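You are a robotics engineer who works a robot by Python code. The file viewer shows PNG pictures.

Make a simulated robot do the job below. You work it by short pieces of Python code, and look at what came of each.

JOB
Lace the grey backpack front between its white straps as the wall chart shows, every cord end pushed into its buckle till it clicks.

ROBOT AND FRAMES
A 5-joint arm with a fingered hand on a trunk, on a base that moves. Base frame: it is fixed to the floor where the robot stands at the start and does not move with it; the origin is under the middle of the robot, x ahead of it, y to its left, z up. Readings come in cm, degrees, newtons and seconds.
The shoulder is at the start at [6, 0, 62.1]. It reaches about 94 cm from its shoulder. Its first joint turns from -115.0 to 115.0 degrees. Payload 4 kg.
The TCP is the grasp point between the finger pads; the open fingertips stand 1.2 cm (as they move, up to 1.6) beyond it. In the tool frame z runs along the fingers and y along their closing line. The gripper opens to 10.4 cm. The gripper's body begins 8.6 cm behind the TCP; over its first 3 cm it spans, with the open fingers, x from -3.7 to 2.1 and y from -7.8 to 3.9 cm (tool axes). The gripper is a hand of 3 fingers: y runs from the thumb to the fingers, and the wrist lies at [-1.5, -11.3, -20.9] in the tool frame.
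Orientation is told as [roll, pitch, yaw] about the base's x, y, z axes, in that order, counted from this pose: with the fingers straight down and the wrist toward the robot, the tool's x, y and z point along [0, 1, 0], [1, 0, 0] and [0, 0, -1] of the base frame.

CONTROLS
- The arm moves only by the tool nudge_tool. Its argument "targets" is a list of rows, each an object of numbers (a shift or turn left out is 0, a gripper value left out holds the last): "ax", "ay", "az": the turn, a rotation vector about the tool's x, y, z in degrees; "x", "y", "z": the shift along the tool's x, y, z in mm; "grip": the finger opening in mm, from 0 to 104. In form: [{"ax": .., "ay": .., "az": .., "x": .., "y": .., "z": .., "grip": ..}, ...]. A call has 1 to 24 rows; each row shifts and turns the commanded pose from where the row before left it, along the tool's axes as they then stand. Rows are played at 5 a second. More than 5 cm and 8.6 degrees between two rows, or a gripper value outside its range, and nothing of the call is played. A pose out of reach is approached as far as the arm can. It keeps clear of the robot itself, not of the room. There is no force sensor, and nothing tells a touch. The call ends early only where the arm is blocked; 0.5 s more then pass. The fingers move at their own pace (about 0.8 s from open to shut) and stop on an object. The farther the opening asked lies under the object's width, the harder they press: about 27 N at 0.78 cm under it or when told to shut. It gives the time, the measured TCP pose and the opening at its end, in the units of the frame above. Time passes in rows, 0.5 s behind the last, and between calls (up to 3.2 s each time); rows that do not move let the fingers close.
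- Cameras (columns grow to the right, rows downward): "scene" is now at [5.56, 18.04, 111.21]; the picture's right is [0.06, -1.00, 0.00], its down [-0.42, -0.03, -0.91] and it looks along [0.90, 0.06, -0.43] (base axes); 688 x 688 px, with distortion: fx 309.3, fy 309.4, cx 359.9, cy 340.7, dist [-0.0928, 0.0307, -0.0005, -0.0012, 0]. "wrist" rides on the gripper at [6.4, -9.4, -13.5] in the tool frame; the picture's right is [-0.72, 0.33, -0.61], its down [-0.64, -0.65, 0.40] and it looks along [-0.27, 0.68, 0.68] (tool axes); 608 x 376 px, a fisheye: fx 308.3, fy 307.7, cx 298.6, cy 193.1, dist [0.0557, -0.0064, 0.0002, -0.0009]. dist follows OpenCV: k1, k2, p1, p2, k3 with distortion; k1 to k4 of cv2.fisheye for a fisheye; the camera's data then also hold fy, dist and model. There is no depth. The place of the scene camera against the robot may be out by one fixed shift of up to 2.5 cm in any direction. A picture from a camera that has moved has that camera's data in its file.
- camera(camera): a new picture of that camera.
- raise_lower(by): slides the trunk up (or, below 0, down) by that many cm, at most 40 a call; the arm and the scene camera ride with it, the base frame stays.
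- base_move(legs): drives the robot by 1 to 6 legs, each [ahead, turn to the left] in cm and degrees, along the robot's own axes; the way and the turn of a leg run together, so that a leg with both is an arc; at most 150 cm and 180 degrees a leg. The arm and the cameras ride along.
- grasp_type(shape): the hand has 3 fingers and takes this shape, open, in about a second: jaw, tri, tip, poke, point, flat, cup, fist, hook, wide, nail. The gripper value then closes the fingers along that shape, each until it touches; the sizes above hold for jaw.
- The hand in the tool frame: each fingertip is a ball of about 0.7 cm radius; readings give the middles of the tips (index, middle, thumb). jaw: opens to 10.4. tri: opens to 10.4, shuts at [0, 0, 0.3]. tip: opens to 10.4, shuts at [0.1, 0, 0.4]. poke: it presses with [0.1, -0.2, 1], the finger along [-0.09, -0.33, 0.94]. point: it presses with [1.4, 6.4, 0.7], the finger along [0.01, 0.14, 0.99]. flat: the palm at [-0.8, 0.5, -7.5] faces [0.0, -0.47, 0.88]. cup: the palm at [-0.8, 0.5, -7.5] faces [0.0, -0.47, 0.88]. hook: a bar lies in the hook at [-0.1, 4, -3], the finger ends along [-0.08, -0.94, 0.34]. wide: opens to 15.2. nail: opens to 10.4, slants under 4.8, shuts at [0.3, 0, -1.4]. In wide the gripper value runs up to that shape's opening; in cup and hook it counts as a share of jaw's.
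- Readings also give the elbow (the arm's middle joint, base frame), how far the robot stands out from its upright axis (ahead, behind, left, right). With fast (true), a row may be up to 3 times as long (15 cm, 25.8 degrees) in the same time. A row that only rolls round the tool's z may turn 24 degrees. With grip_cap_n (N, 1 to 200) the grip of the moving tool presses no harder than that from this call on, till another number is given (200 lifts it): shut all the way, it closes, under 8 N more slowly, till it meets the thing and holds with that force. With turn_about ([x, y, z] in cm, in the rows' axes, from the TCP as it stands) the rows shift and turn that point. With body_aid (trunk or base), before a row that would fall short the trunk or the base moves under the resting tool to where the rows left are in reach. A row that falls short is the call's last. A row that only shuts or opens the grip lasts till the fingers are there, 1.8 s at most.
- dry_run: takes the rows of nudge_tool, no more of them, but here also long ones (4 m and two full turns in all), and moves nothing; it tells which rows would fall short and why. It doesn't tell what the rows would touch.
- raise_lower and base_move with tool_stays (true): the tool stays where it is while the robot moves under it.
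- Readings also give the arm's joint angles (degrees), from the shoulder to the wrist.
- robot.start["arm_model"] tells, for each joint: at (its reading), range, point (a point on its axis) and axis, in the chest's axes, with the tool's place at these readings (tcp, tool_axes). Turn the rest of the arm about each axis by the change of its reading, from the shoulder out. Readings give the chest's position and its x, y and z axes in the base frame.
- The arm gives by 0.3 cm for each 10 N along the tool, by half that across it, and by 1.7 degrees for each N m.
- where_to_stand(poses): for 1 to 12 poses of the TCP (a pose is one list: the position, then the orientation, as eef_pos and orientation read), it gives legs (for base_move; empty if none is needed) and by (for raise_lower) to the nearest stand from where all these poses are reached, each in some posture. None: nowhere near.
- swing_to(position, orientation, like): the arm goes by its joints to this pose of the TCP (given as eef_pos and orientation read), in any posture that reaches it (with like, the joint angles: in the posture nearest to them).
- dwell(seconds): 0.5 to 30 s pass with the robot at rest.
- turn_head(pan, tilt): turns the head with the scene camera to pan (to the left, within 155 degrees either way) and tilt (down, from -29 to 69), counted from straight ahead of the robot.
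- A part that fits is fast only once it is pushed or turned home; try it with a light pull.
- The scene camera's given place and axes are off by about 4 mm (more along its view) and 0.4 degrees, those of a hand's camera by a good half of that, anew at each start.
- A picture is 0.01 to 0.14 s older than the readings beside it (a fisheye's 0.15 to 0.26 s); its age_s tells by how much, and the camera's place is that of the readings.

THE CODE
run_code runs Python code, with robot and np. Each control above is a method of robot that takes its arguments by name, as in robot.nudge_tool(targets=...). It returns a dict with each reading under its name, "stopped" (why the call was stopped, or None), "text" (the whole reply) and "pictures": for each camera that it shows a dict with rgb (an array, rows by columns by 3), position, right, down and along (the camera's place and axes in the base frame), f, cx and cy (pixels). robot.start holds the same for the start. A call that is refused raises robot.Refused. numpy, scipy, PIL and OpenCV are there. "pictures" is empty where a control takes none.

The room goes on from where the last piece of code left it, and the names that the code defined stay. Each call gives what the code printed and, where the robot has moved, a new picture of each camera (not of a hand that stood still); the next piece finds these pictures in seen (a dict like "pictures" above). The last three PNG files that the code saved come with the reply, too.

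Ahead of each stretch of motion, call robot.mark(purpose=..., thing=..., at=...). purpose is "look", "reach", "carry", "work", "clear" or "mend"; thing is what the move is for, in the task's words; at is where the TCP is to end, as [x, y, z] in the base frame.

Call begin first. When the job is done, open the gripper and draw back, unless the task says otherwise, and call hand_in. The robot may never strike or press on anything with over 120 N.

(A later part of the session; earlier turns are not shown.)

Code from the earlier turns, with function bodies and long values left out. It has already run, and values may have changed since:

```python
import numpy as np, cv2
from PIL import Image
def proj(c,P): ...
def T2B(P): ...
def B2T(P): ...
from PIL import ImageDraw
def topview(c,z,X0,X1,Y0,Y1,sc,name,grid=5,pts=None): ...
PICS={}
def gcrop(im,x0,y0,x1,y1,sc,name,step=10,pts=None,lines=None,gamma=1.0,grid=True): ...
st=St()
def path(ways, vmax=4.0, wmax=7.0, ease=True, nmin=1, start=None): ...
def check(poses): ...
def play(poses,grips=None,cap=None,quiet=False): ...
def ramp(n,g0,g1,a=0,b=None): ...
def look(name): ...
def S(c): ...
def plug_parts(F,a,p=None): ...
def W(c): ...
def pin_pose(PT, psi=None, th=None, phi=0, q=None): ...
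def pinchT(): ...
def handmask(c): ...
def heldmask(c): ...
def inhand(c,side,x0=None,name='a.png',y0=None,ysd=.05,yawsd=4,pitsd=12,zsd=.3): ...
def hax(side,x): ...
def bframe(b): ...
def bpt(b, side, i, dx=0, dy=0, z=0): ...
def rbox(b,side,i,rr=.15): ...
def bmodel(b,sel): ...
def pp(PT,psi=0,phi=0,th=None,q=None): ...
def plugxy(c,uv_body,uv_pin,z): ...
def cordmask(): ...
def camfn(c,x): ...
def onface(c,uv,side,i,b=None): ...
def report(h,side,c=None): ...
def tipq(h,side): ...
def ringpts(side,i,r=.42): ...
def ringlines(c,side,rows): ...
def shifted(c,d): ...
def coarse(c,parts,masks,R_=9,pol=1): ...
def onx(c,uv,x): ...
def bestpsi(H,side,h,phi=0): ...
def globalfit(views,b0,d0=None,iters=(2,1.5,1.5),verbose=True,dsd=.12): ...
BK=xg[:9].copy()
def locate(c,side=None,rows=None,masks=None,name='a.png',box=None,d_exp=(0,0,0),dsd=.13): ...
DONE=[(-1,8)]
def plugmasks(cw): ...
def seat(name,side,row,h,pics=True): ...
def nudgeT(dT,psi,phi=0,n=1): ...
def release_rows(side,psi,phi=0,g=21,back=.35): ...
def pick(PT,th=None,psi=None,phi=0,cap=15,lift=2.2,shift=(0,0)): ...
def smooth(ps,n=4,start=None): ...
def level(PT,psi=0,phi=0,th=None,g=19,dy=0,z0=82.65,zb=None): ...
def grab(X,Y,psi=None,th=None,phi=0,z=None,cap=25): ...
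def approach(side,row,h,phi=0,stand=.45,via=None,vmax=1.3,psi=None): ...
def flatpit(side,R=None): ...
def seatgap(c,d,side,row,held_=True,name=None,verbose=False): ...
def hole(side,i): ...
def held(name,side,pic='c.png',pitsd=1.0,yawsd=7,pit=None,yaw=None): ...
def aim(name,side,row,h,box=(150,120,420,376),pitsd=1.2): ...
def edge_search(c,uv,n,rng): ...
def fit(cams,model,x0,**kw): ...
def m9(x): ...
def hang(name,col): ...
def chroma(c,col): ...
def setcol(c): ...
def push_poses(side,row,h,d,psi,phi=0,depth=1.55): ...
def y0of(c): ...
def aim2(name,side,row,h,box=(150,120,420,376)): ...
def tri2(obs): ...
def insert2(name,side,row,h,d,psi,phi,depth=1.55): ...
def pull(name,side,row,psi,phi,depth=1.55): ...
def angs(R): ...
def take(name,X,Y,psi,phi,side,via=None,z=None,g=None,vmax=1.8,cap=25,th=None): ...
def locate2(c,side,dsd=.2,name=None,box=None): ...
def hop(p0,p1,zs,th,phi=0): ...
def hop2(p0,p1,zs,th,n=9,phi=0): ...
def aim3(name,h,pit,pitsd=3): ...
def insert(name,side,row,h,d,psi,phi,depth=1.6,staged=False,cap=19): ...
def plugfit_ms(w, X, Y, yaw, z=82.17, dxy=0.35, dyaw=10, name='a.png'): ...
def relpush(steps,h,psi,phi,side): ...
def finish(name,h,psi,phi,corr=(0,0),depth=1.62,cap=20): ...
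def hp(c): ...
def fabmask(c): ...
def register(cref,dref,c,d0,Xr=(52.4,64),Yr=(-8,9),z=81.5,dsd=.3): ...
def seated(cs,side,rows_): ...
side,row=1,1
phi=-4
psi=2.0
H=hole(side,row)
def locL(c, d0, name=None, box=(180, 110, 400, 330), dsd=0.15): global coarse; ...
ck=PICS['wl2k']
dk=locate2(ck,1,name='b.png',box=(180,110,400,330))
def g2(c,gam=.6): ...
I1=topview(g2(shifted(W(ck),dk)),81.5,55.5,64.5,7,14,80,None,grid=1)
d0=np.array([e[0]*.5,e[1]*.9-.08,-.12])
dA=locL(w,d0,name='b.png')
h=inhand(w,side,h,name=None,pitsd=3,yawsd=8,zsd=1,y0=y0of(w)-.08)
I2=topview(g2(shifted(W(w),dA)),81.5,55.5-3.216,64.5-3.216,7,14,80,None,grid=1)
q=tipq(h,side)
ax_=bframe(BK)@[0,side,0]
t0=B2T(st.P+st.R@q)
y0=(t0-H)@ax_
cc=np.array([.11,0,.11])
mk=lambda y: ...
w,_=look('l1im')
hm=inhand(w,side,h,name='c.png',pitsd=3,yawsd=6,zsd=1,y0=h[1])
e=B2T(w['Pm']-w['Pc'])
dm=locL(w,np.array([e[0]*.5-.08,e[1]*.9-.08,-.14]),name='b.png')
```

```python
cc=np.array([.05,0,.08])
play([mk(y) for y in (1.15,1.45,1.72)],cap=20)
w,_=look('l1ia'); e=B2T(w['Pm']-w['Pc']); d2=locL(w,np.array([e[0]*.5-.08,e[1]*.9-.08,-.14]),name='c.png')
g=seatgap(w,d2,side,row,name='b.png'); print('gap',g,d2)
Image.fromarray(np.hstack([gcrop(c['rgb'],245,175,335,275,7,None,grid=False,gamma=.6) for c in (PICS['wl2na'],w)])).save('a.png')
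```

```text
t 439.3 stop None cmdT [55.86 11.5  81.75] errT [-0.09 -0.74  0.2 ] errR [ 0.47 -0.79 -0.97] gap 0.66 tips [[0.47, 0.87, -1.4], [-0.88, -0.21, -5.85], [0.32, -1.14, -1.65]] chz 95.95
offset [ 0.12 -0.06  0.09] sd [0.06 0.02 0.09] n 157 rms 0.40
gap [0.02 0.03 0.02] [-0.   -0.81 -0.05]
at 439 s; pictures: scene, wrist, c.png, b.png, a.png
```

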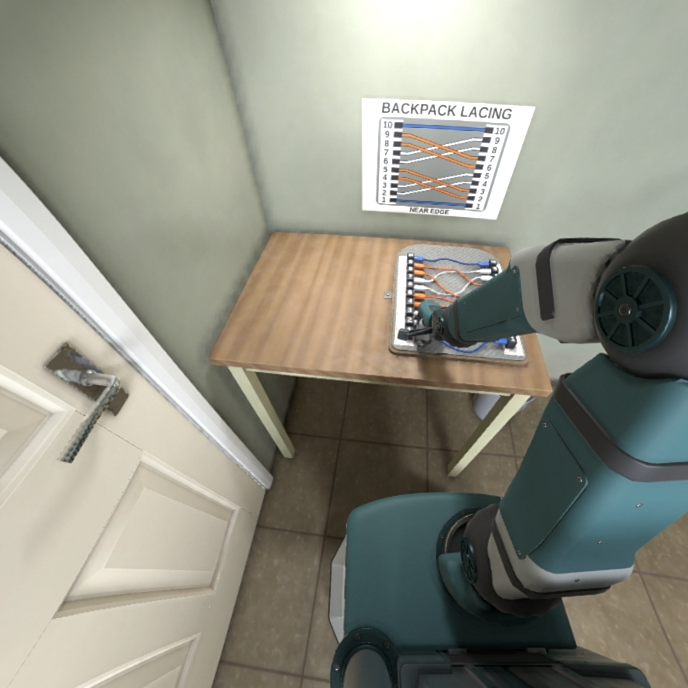

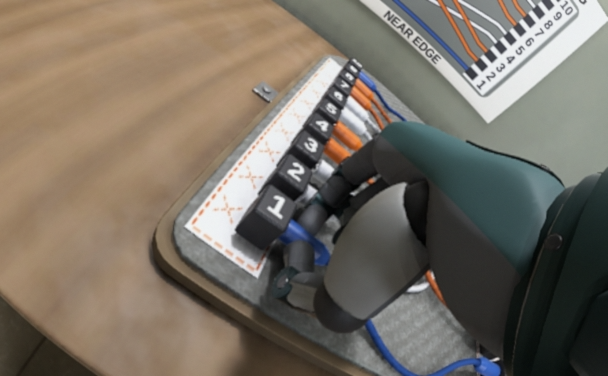

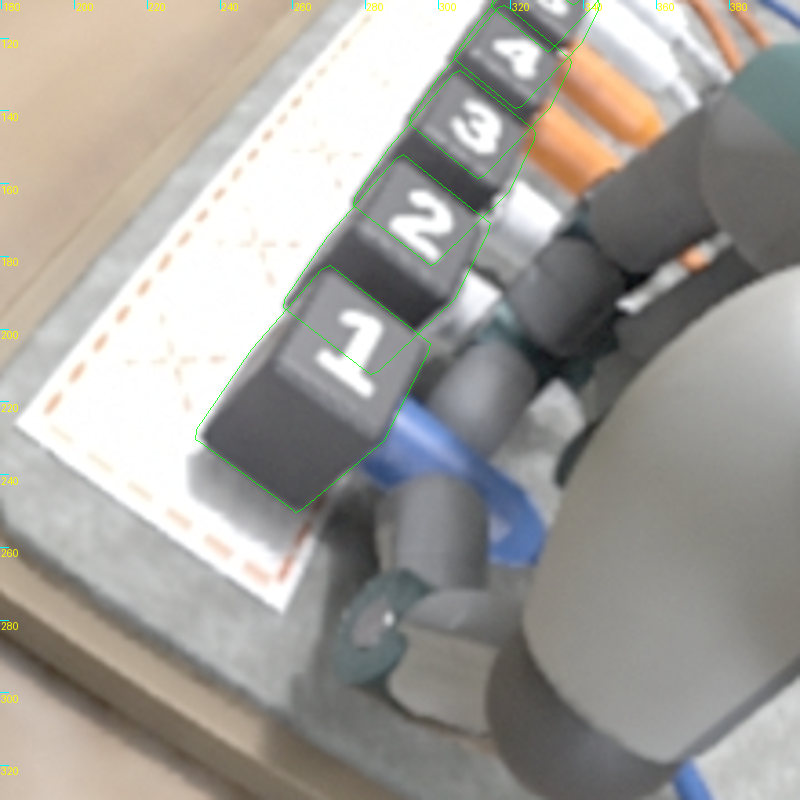

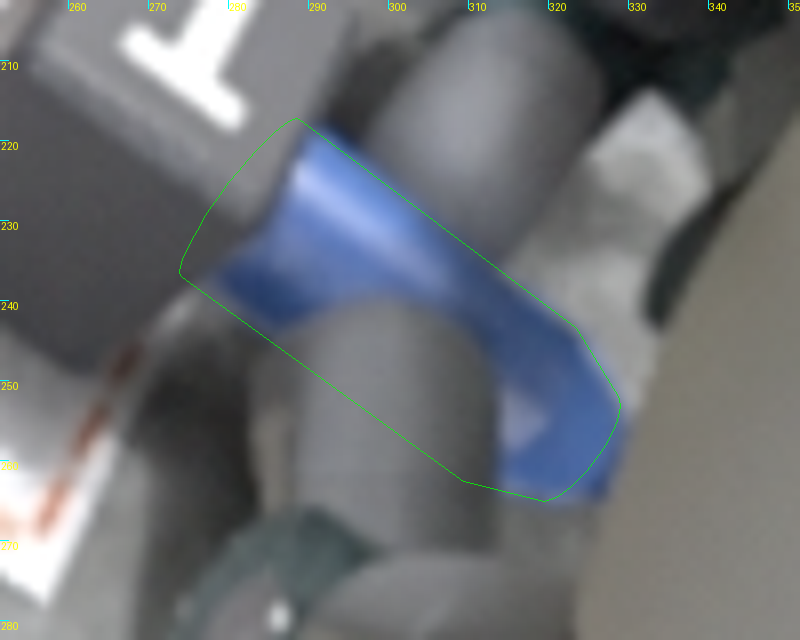

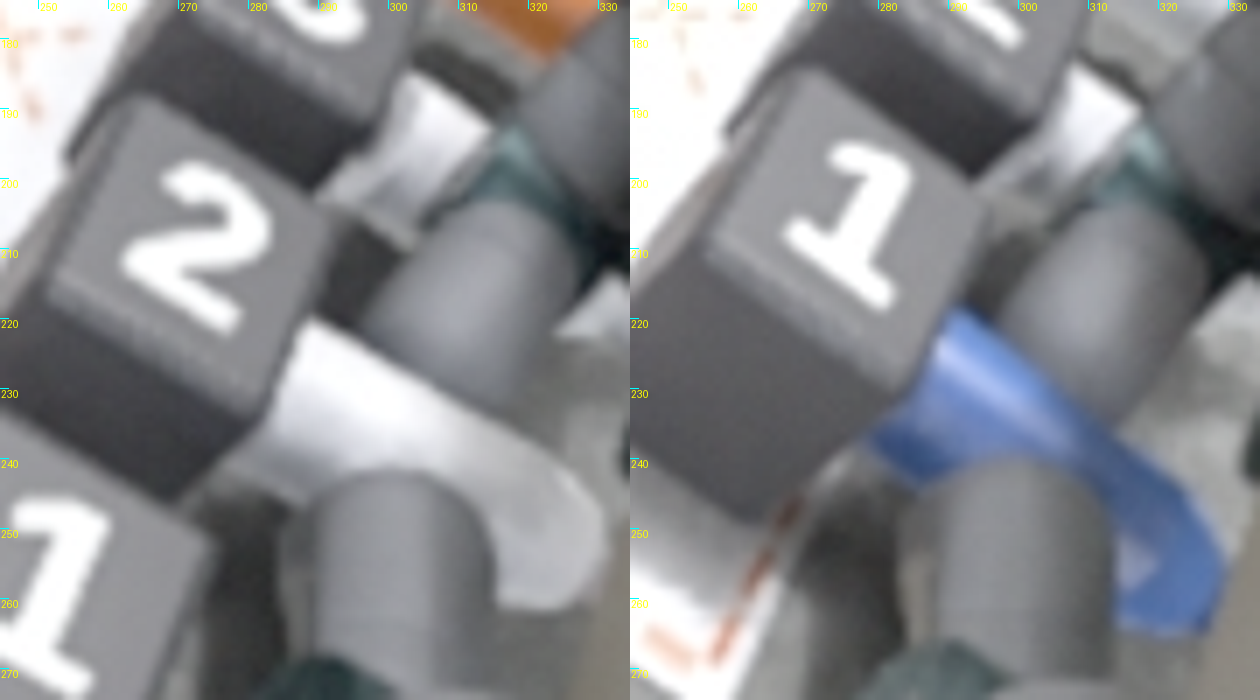

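```python
play(nudgeT([0,-side*1.22,0],psi,phi,n=3),cap=5)
w,s=look('l1ib'); e=B2T(w['Pm']-w['Pc']); d3=locL(w,np.array([e[0]*.5-.08,.25,-.12]),name='c.png',dsd=.2)
g=seatgap(w,d3,side,row,name='b.png'); print('gap',g,'held back',d3[1])
Image.fromarray(np.hstack([gcrop(c['rgb'],245,175,335,275,7,None,grid=False,gamma=.6) for c in (PICS['wl2nb'],w)])).save('a.png')
```

```text
t 440.3 stop None cmdT [55.87 10.25 81.75] errT [0.08 0.28 0.18] errR [ 0.08 -0.6  -0.1 ] gap 0.71 tips [[0.37, 0.9, -1.47], [-0.88, -0.21, -5.85], [0.42, -1.21, -1.51]] chz 96.08
offset [0.01 0.   0.15] sd [0.06 0.01 0.09] n 168 rms 0.19
gap [ 0.05 -0.01 -0.02] held back 0.25135342120361515
at 440 s; pictures: scene, wrist, c.png, b.png, a.png
```

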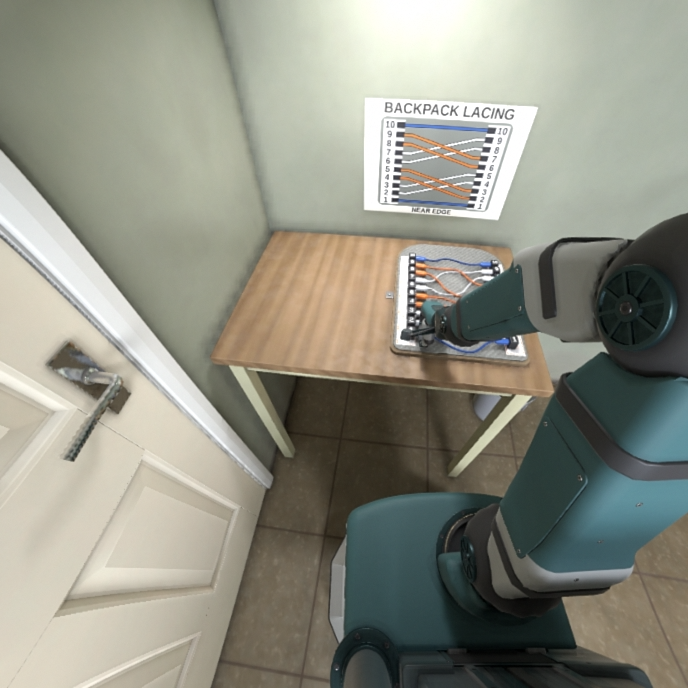

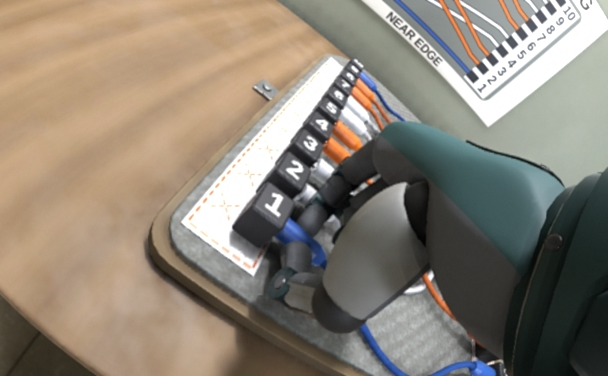

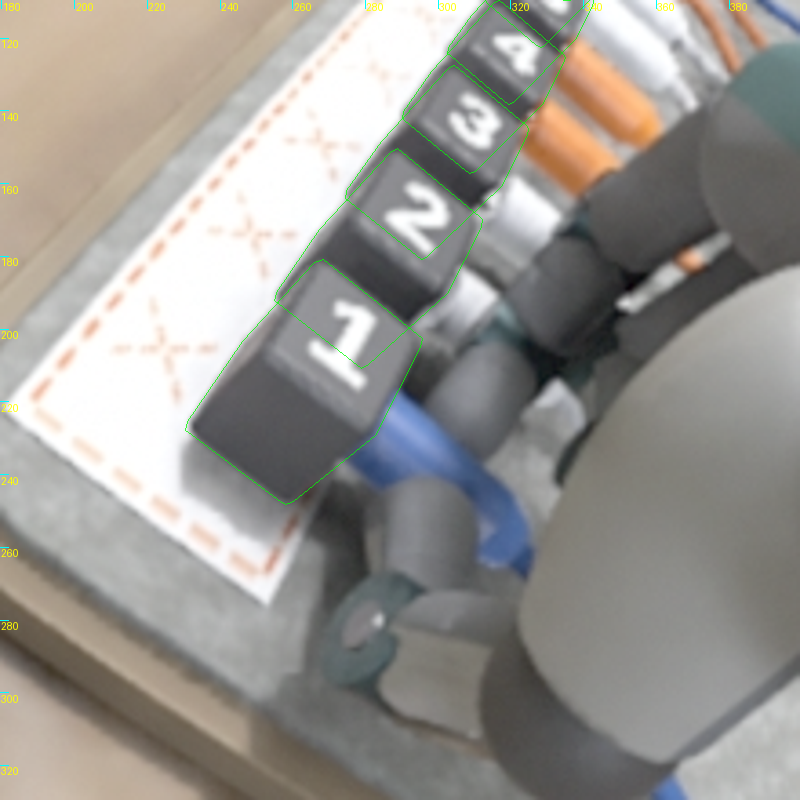

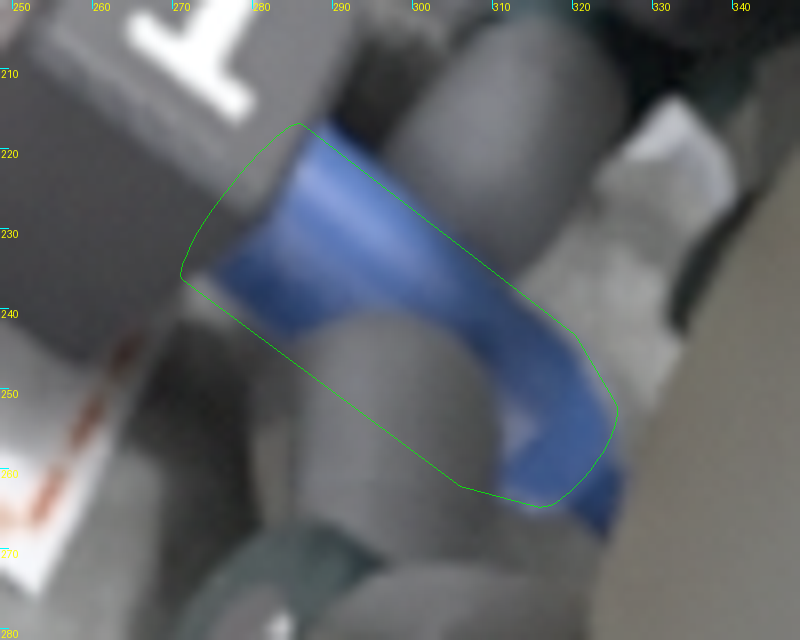

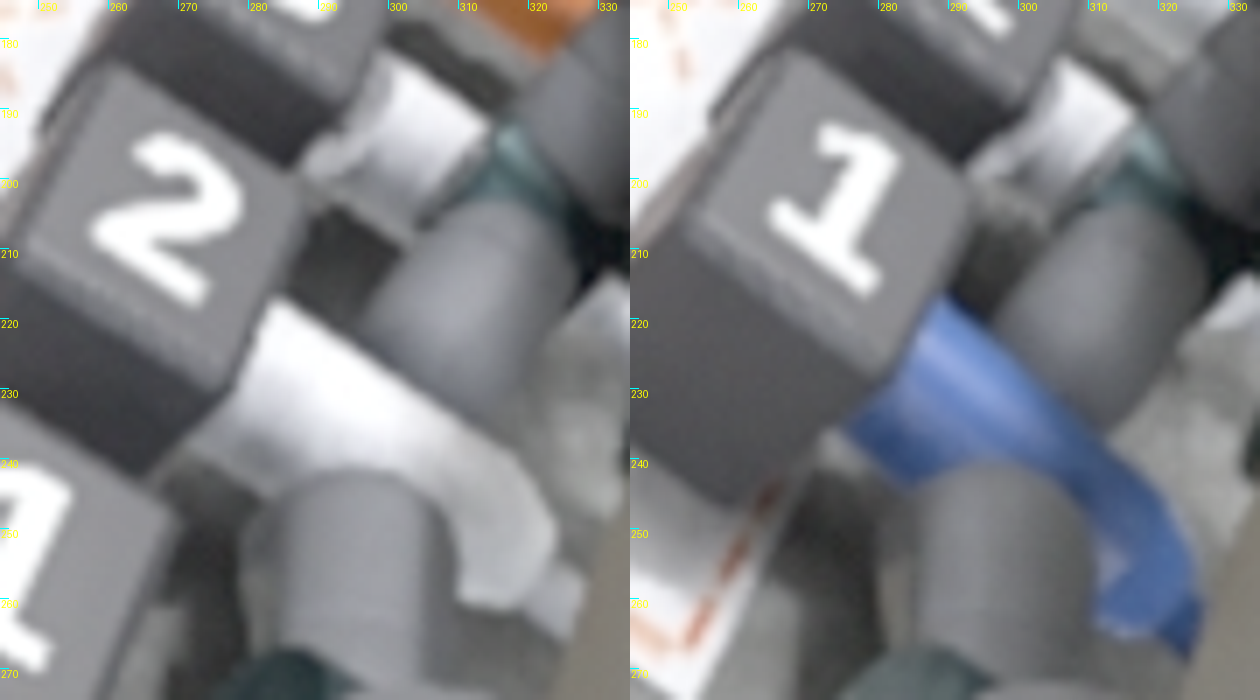

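```python
DONE.append((1,1))
ps,gs,p0=release_rows(side,psi,phi,g=19)
tg=(47.5,-10,96)
robot.mark(purpose='clear',thing='laced backpack front',at=[float(v) for v in T2B(tg)])
up=[pp(p0+[0,-.1,1.1],psi=psi,phi=phi),pp(p0+[0,-.5,2.6],psi=psi,phi=phi)]
ps2=path([pp((53.5,5,90),th=4,phi=-2),pp(tg,th=4,phi=0)],vmax=3.6,start=up[-1])
print(len(ps2),check(ps2))
play(ps+up+ps2,gs+[None,None]+ramp(len(ps2),19,70,a=1,b=len(ps2)-1),cap=30)
w,s=look('fin'); Image.fromarray(w['rgb']).resize((1520,940),Image.LANCZOS).save('a.png'); topview(S(s),82.6,48,90,-18,20,24,'b.png',grid=0)
```

```text
LIMITS [ -0.53 -18.14 136.89   0.31   6.33  -0.  ] [ 27.73   2.11 138.09  23.53   7.64  -0.  ]
8 False
LIMITS [ -2.53 -18.14 136.68  -7.73   6.33  -0.  ] [ 27.73   8.75 138.09  23.53   9.05   0.  ]
Traceback (most recent call last):
  File "code236", line 8, in <module>
    play(ps+up+ps2,gs+[None,None]+ramp(len(ps2),19,70,a=1,b=len(ps2)-1),cap=30)
    ~~~~^^^^^^^^^^^^^^^^^^^^^^^^^^^^^^^^^^^^^^^^^^^^^^^^^^^^^^^^^^^^^^^^^^^^^^^
  File "code10", line 3, in play
    if not check(poses): raise RuntimeError('limits')
                         ^^^^^^^^^^^^^^^^^^^^^^^^^^^^
RuntimeError: limits
at 440 s; pictures: none, as the robot has not moved
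```

```python
tg=(49.5,-11,95.5)
robot.mark(purpose='clear',thing='laced backpack front',at=[float(v) for v in T2B(tg)])
ps2=path([pp((54,5,90),th=4,phi=-2),pp(tg,th=4,phi=-1)],vmax=3.6,start=up[-1])
print(len(ps2),check(ps2))
play(ps+up+ps2,gs+[None,None]+ramp(len(ps2),19,70,a=1,b=len(ps2)-1),cap=30)
w,s=look('fin'); Image.fromarray(w['rgb']).resize((1520,940),Image.LANCZOS).save('a.png'); topview(S(s),82.6,48,90,-18,20,24,'b.png',grid=0)
```

```text
8 True
t 443.5 stop None cmdT [ 49.56 -11.21  94.11] errT [ 0.06 -0.06  0.12] errR [-0.13 -0.04  0.1 ] gap 7.05 tips [[-0.03, 4.25, 0.28], [-0.92, -0.47, -4.74], [0.01, -4.4, 0.26]] chz 95.92
at 444 s; pictures: scene, wrist, a.png, b.png
```

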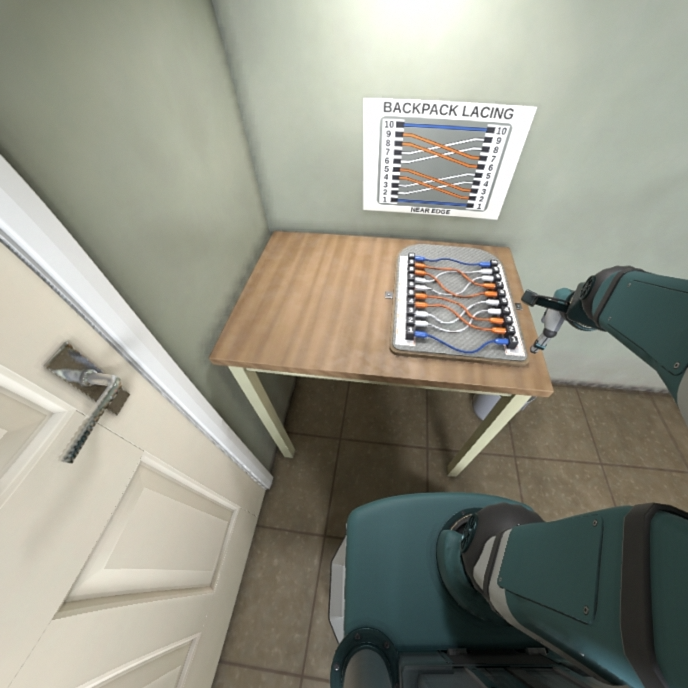

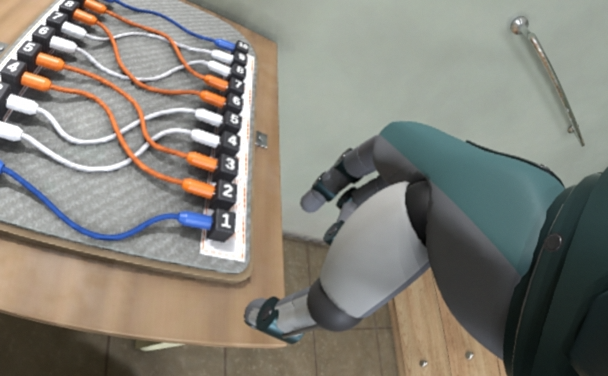

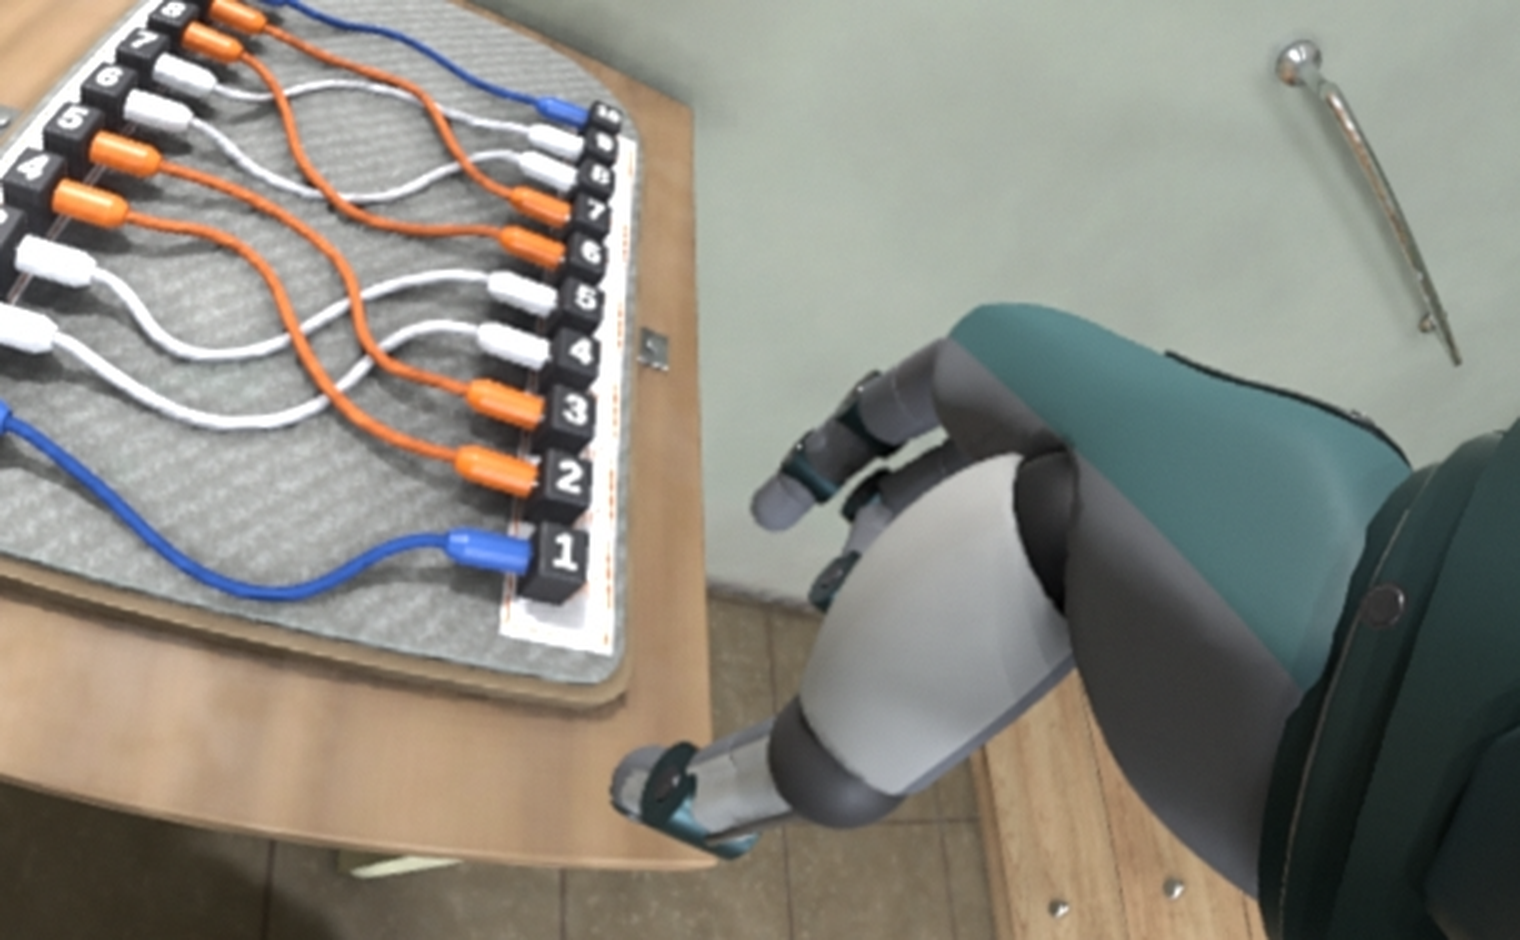

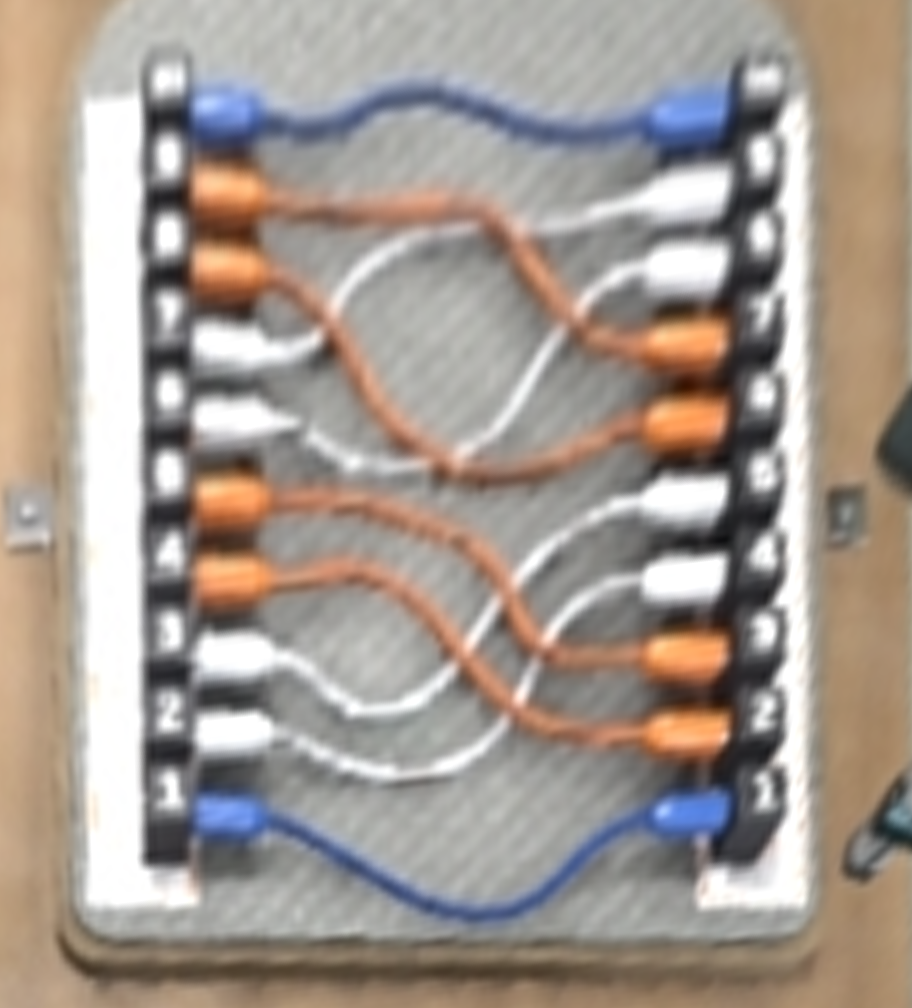

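```python
w,s=look('fin2')
gcrop(s['rgb'],365,95,540,225,7,'a.png',grid=False,step=1000)
gcrop(w['rgb'],0,0,270,250,5,'b.png',grid=False,step=1000)
c=PICS['wl1v']; c2=PICS['wbbn']
A=np.array(gcrop(PICS['wl1c']['rgb'],230,40,400,240,4,None,grid=False,step=1000)); B=np.array(gcrop(c['rgb'],190,20,360,220,4,None,grid=False,step=1000))
Image.fromarray(np.hstack([A,B])).save('c.png')
import io,contextlib
colof={1:'b',10:'b'}
CL={1:dict(zip(range(1,11),'bwwoowwoob')),-1:dict(zip(range(1,11),'boowwoowwb'))}
for sd in (1,-1):
    out=[]
    for i in range(1,11):
        setcol(CL[sd][i]); ax_=T2B(bframe(BK)@[0,sd,0]); cs=S(s)
        with contextlib.redirect_stdout(io.StringIO()):
            try:
                m=lambda x:plug_parts(T2B(hole(sd,i)+[x[1],0,x[2]])-ax_*x[0],ax_)[:1]
                xx=fit([cs],m,[0,0,0.],prior=lambda x:[x[1]/.15,x[2]/.1],masks=[[]],iters=(2,1.5,1.5))
            except Exception as e: xx=[np.nan]
        out.append(round(float(xx[0]),2))
    print('L' if sd>0 else 'R',out)
```

```text
L [0.06, 0.23, 0.25, 0.21, 0.17, 0.18, 0.08, 0.11, 0.03, -0.03]
R [0.15, 0.1, 0.18, 0.31, 0.29, 0.13, 0.18, 0.18, 0.07, 0.01]
at 444 s; pictures: a.png, b.png, c.png
```

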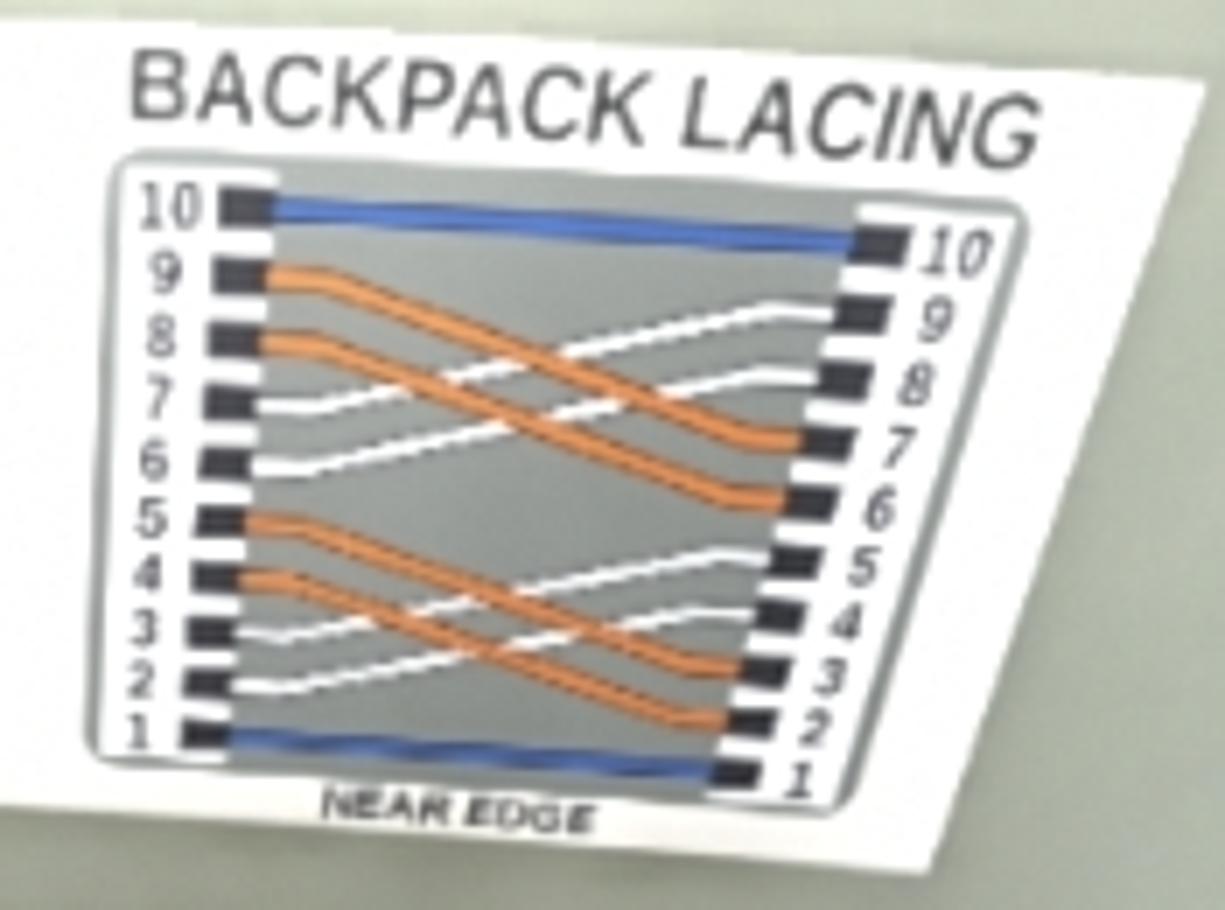

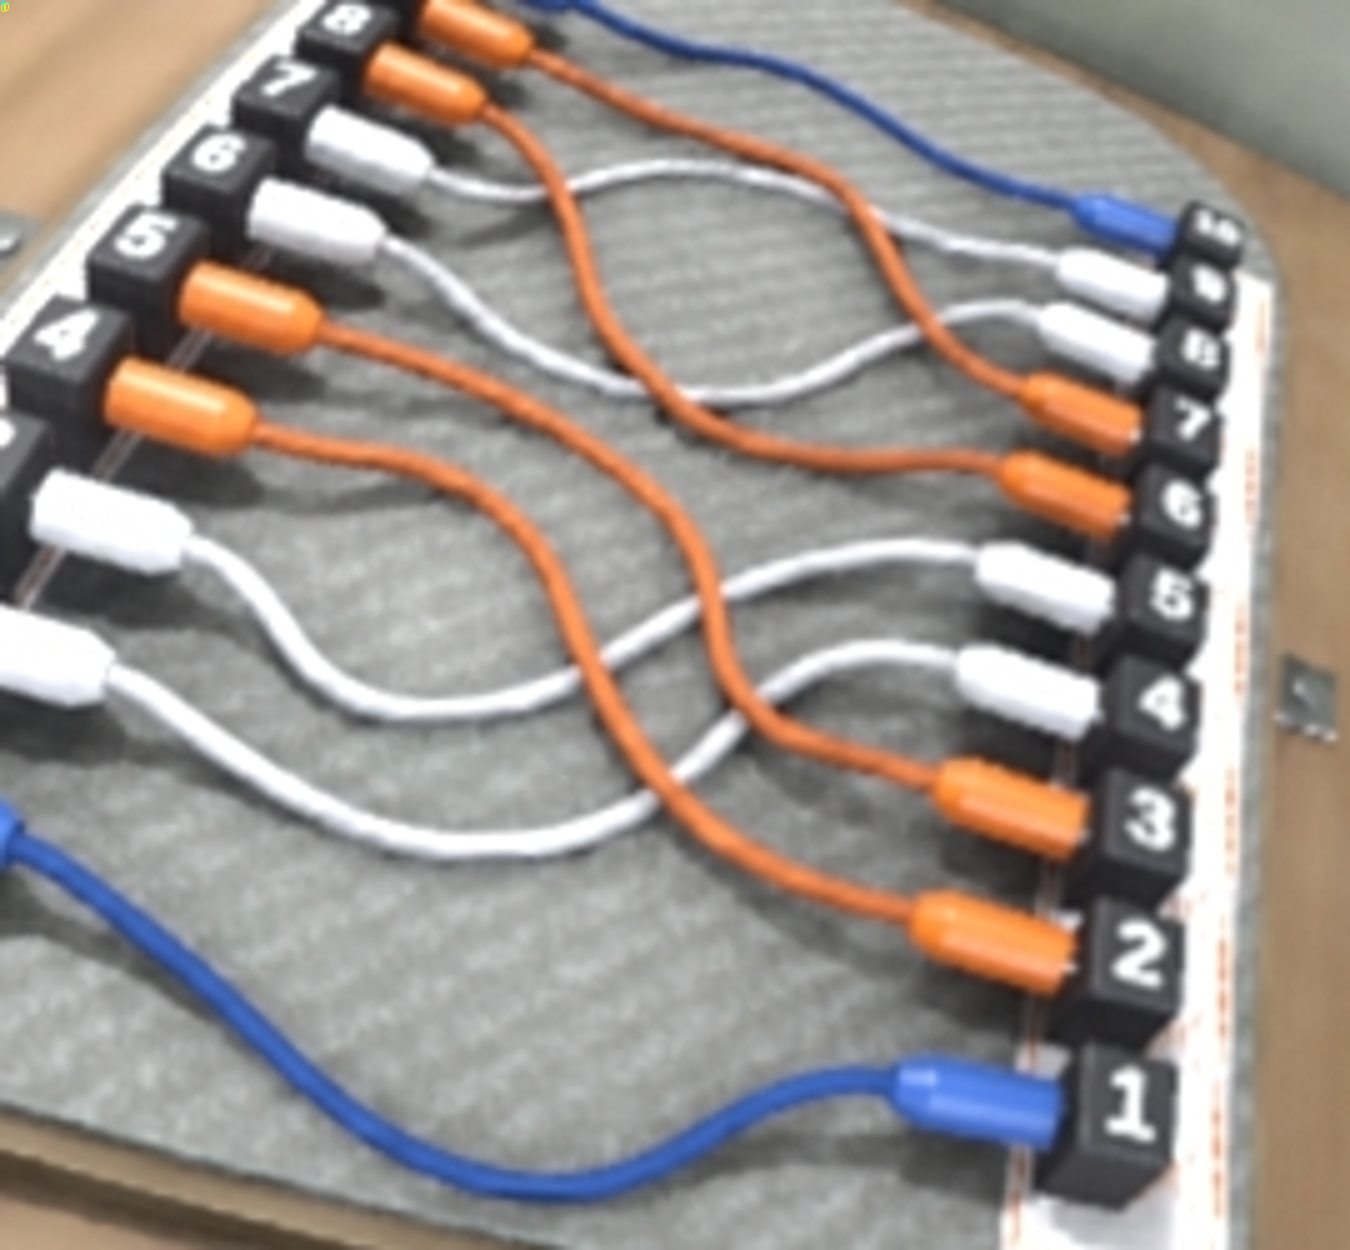

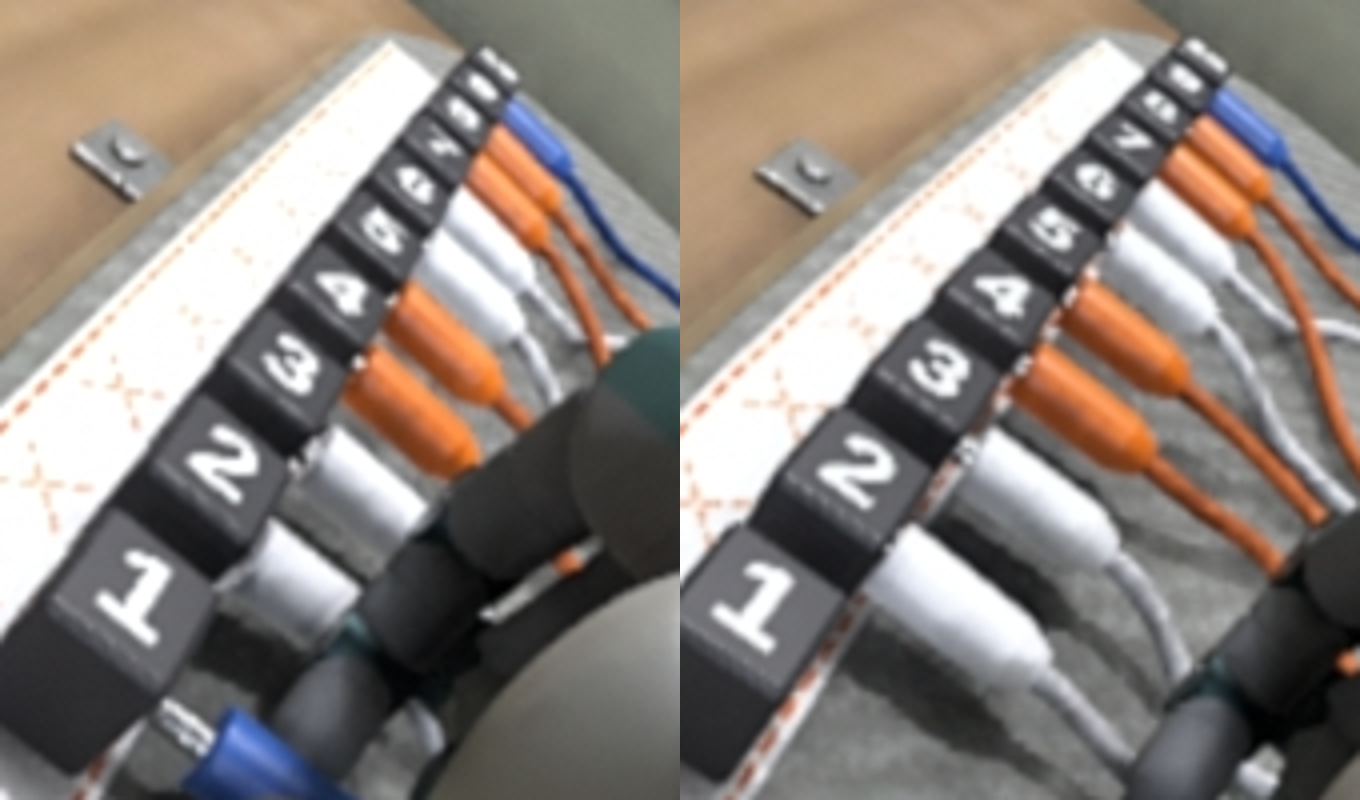

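```python
def strip(c,sd,d,rows_,sc=60,name=None):
    # view rectified on the plane through the plug axes
    Y0,Y1=(8,14) if sd>0 else (-12,-6)
    I=topview(g2(shifted(W(c),d),.7),83.06,hole(sd,rows_[0])[0]-1.6,hole(sd,rows_[-1])[0]+1.6,Y0,Y1,sc,None,grid=0)
    D=ImageDraw.Draw(I,'RGBA'); X1=hole(sd,rows_[-1])[0]+1.6
    for i in rows_:
        Hh=hole(sd,i); u,v=(Y1-Hh[1])*sc,(X1-Hh[0])*sc; D.line([(u,v-sc*1.3),(u,v-sc*.9)],fill=(0,255,0,255)); u2=u+sd*2.97*sc; D.line([(u2,v-sc*1.3),(u2,v-sc*.9)],fill=(0,255,0,255))
    return np.array(I)
dF=locate2(w,-1); cv=PICS['wl1v']; dV=locL(cv,np.array([.05,-.1,-.2])); cb=PICS['wl1b']; dB=locL(cb,np.array([-.04,-.3,-.15])); cn=PICS['wbbn']; dN=locate2(cn,-1)
rows_=list(range(1,8))
ims=[strip(w,-1,dF,rows_,45),strip(cn,-1,dN,rows_,45),strip(cv,1,dV,rows_,45),strip(cb,1,dB,rows_,45),strip(PICS['wl1l'],1,locL(PICS['wl1l'],np.array([.05,-.2,-.1])),rows_,45)]
hm_=min(i.shape[0] for i in ims); Image.fromarray(np.hstack([i[:hm_] for i in ims])).save('a.png')
```

```text
offset [-0.03  0.03 -0.06] sd [0.05 0.04 0.08] n 193 rms 0.22
offset [-0.03 -0.03  0.01] sd [0.08 0.03 0.12] n 150 rms 0.18
offset [-0.01 -0.    0.01] sd [0.07 0.01 0.1 ] n 97 rms 0.19
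offset [0.12 0.04 0.  ] sd [0.08 0.05 0.08] n 158 rms 0.30
offset [-0.07  0.11 -0.11] sd [0.07 0.01 0.09] n 152 rms 0.23
at 444 s; pictures: a.png
```

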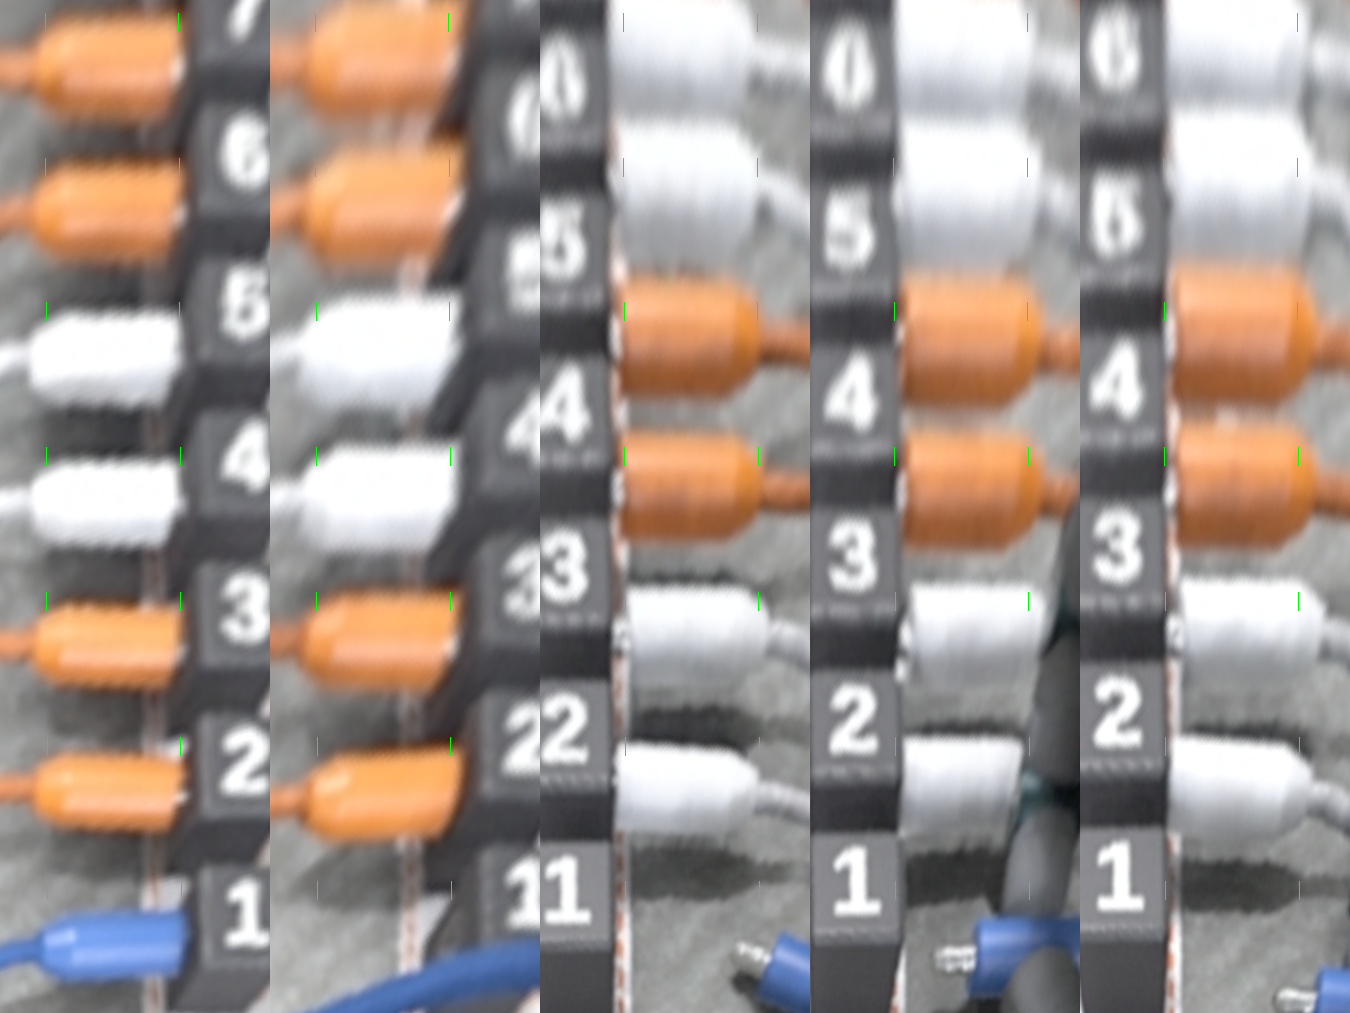

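```python
def crop_at(c,P,half=(34,30),sc=5,label=''):
    u,v=proj(W(c),T2B(P))[0].astype(int); u=int(np.clip(u,half[0],608-half[0])); v=int(np.clip(v,half[1],376-half[1]))
    I=gcrop(c['rgb'],u-half[0],v-half[1],u+half[0],v+half[1],sc,None,grid=False,step=1000,gamma=.8); ImageDraw.Draw(I).text((3,3),label,fill=(255,255,0)); return np.array(I)
allk=[k for k in PICS if k.startswith('w') and 'Pc' in PICS[k]]
i0=allk.index('wl3b'); ks=allk[i0:]; print(ks)
ks=['wl3ia','wl3ib','wl2v','wl2h','wl2b','wl2d','wl2l','wl2g','wl2ia','wl2ib','wl2l2','wl2j','wl2k','wl2na','wl2nb','wl1v']
ims=[crop_at(PICS[k],hole(1,3)+[0,-.7,0],label=k) for k in ks]
Image.fromarray(np.vstack([np.hstack(ims[i:i+4]) for i in range(0,16,4)])).save('a.png')
```

```text
['wl3b', 'wl3ia', 'wl3ib', 'wl2v', 'wl2h', 'wl2b', 'wl2c', 'wl2d', 'wl2l', 'wl2h2', 'wl2g', 'wl2ia', 'wl2ib', 'wl2l2', 'wl2h3', 'wl2j', 'wl2k', 'wl2nm', 'wl2na', 'wl2nb', 'wr2v', 'wc0', 'wr2p', 'wr2q', 'wr2h', 'wr2l', 'wr2m', 'wr2h2', 'wr2b', 'wr2c', 'wr2im', 'wr2ia', 'wr2ib', 'wr2z', 'wbbv', 'wbbl', 'wbbh', 'wbbd', 'wbbd0', 'wbbd1', 'wbbd2', 'wbbd3', 'wbbe', 'wbbl2', 'wbbm', 'wbbn', 'wr1b', 'wr1c', 'wr1im', 'wr1ia', 'wr1ib', 'wr1z', 'wl1v', 'wl1l', 'wl1b', 'wl1c', 'wl1im', 'wl1ia', 'wl1ib', 'wfin', 'wfin2']
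at 444 s; pictures: a.png
```

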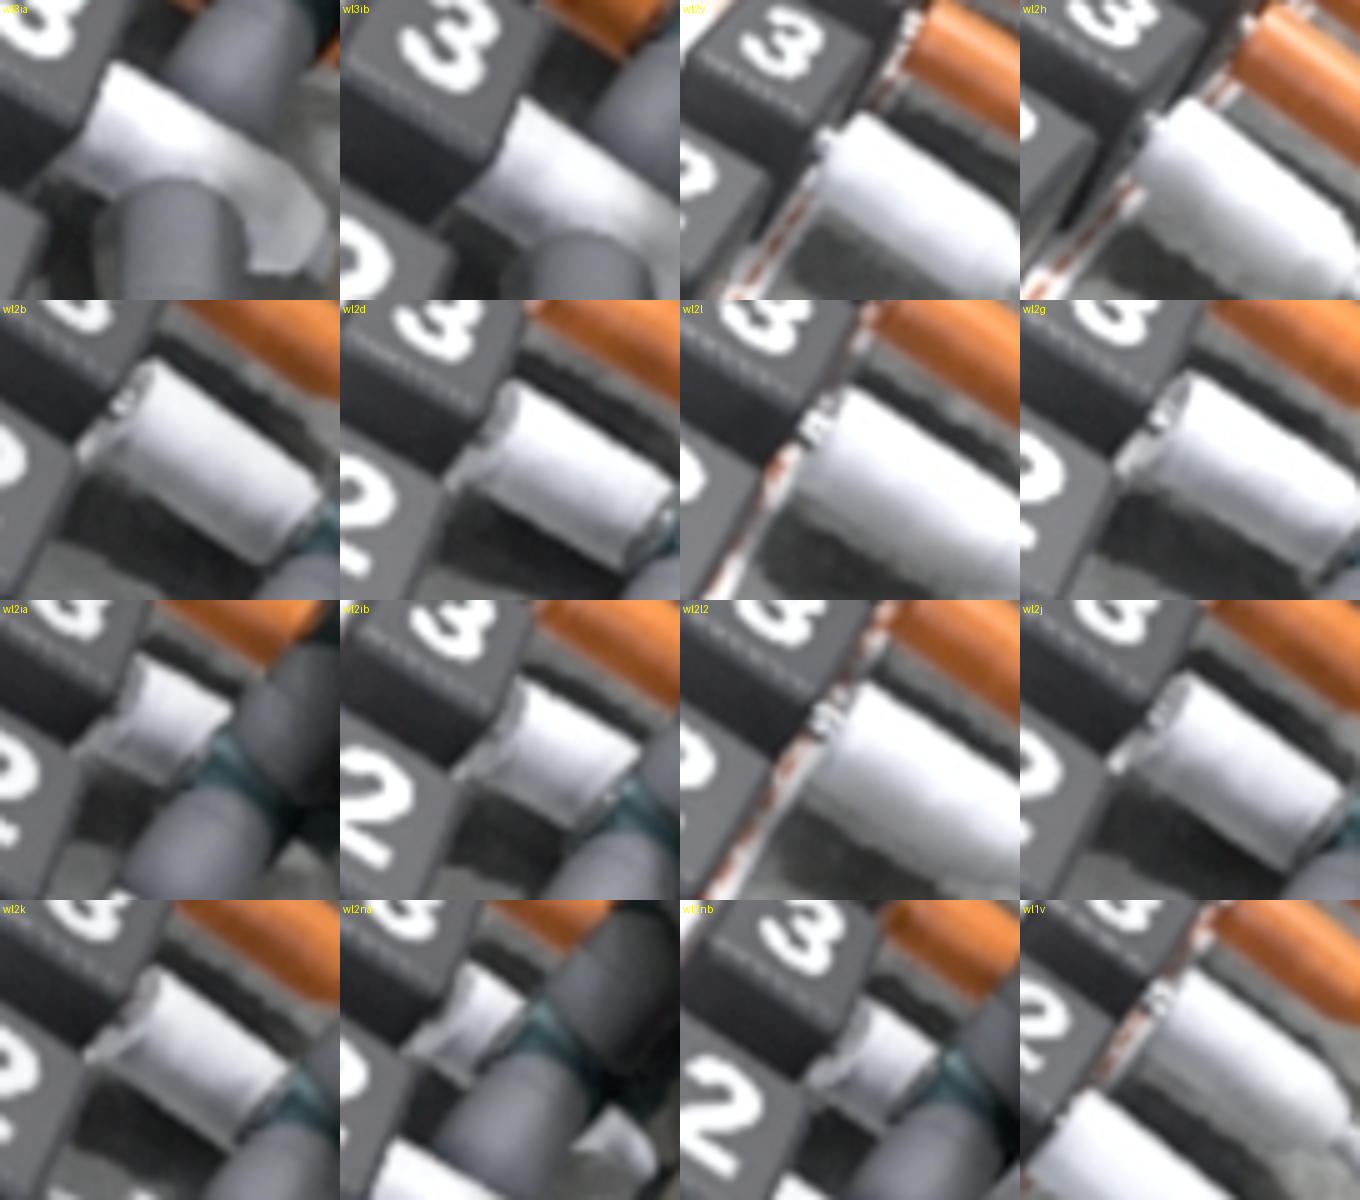

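```python
first={}
for sd,nm in ((1,'l'),(-1,'r')):
    for i in range(1,11):
        ks=[j for j,k in enumerate(allk) if k.startswith('w%s%d'%(nm,i)) and not k[len('w%s%d'%(nm,i)):][:1].isdigit() and k.endswith('b')]
        first[(sd,i)]=(max(ks) if ks else None)
print({k:(allk[v] if v is not None else None) for k,v in first.items()})
for j,k in enumerate(allk):
    c=PICS[k]; p=B2T(W(c)['position'])
    if abs(p[1]-12.1)<2.2 and p[2]<101: print(j,k,np.round(p,1),end=' | ')
```

```text
{(1, 1): 'wl1ib', (1, 2): 'wl2nb', (1, 3): 'wl3ib', (1, 4): 'wl4ib', (1, 5): 'wl5ib', (1, 6): None, (1, 7): None, (1, 8): None, (1, 9): 'wl9ib', (1, 10): 'wl10ib', (-1, 1): 'wr1ib', (-1, 2): 'wr2ib', (-1, 3): 'wr3ib', (-1, 4): 'wr4ib', (-1, 5): 'wr5ib', (-1, 6): 'wr6ib', (-1, 7): 'wr7ib', (-1, 8): None, (-1, 9): None, (-1, 10): 'wr10ib'}
24 w26 [63.7 12.6 97.9] | 25 w27 [63.7 12.4 94.8] | 34 w36 [67.2 13.3 96.5] | 35 w37 [67.2 13.6 94.8] | 36 w38 [67.2 13.9 94.8] | 53 w55 [71.5 14.  94.7] | 54 w56 [71.5 14.2 94.7] | 76 wl9l [74.7 13.4 95.2] | 77 wl9h [74.8 13.4 95.4] | 101 wwcl [47.2 12.5 94.3] | 124 wl5v [57.4 11.7 96.9] | 125 wl5h [57.4 11.7 94.4] | 135 wocm [54.3 12.6 95.4] | 136 wl4l [54.3 12.6 94.4] | 137 wl4h [54.5 12.6 94.5] | 143 wl4l2 [54.8 12.5 95. ] | 144 wl4h2 [54.8 12.5 94.9] | 148 wl3h [47.7 13.7 94.9] | 152 wl2v [45.8 10.  97.7] | 156 wl2d [48.9 14.1 95.5] | 157 wl2l [48.3 12.9 95. ] | 158 wl2h2 [48.4 13.1 94.9] | 159 wl2g [48.4 14.1 95.4] | 162 wl2l2 [48.1 12.6 95. ] | 163 wl2h3 [48.3 12.3 94.9] | 164 wl2j [48.3 14.3 95.5] | 201 wl1v [44.9 12.8 96.8] | 202 wl1l [44.3 12.7 94.7] | 203 wl1b [44.5 14.2 95.1] |
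at 444 s; pictures: none, as the robot has not moved
```

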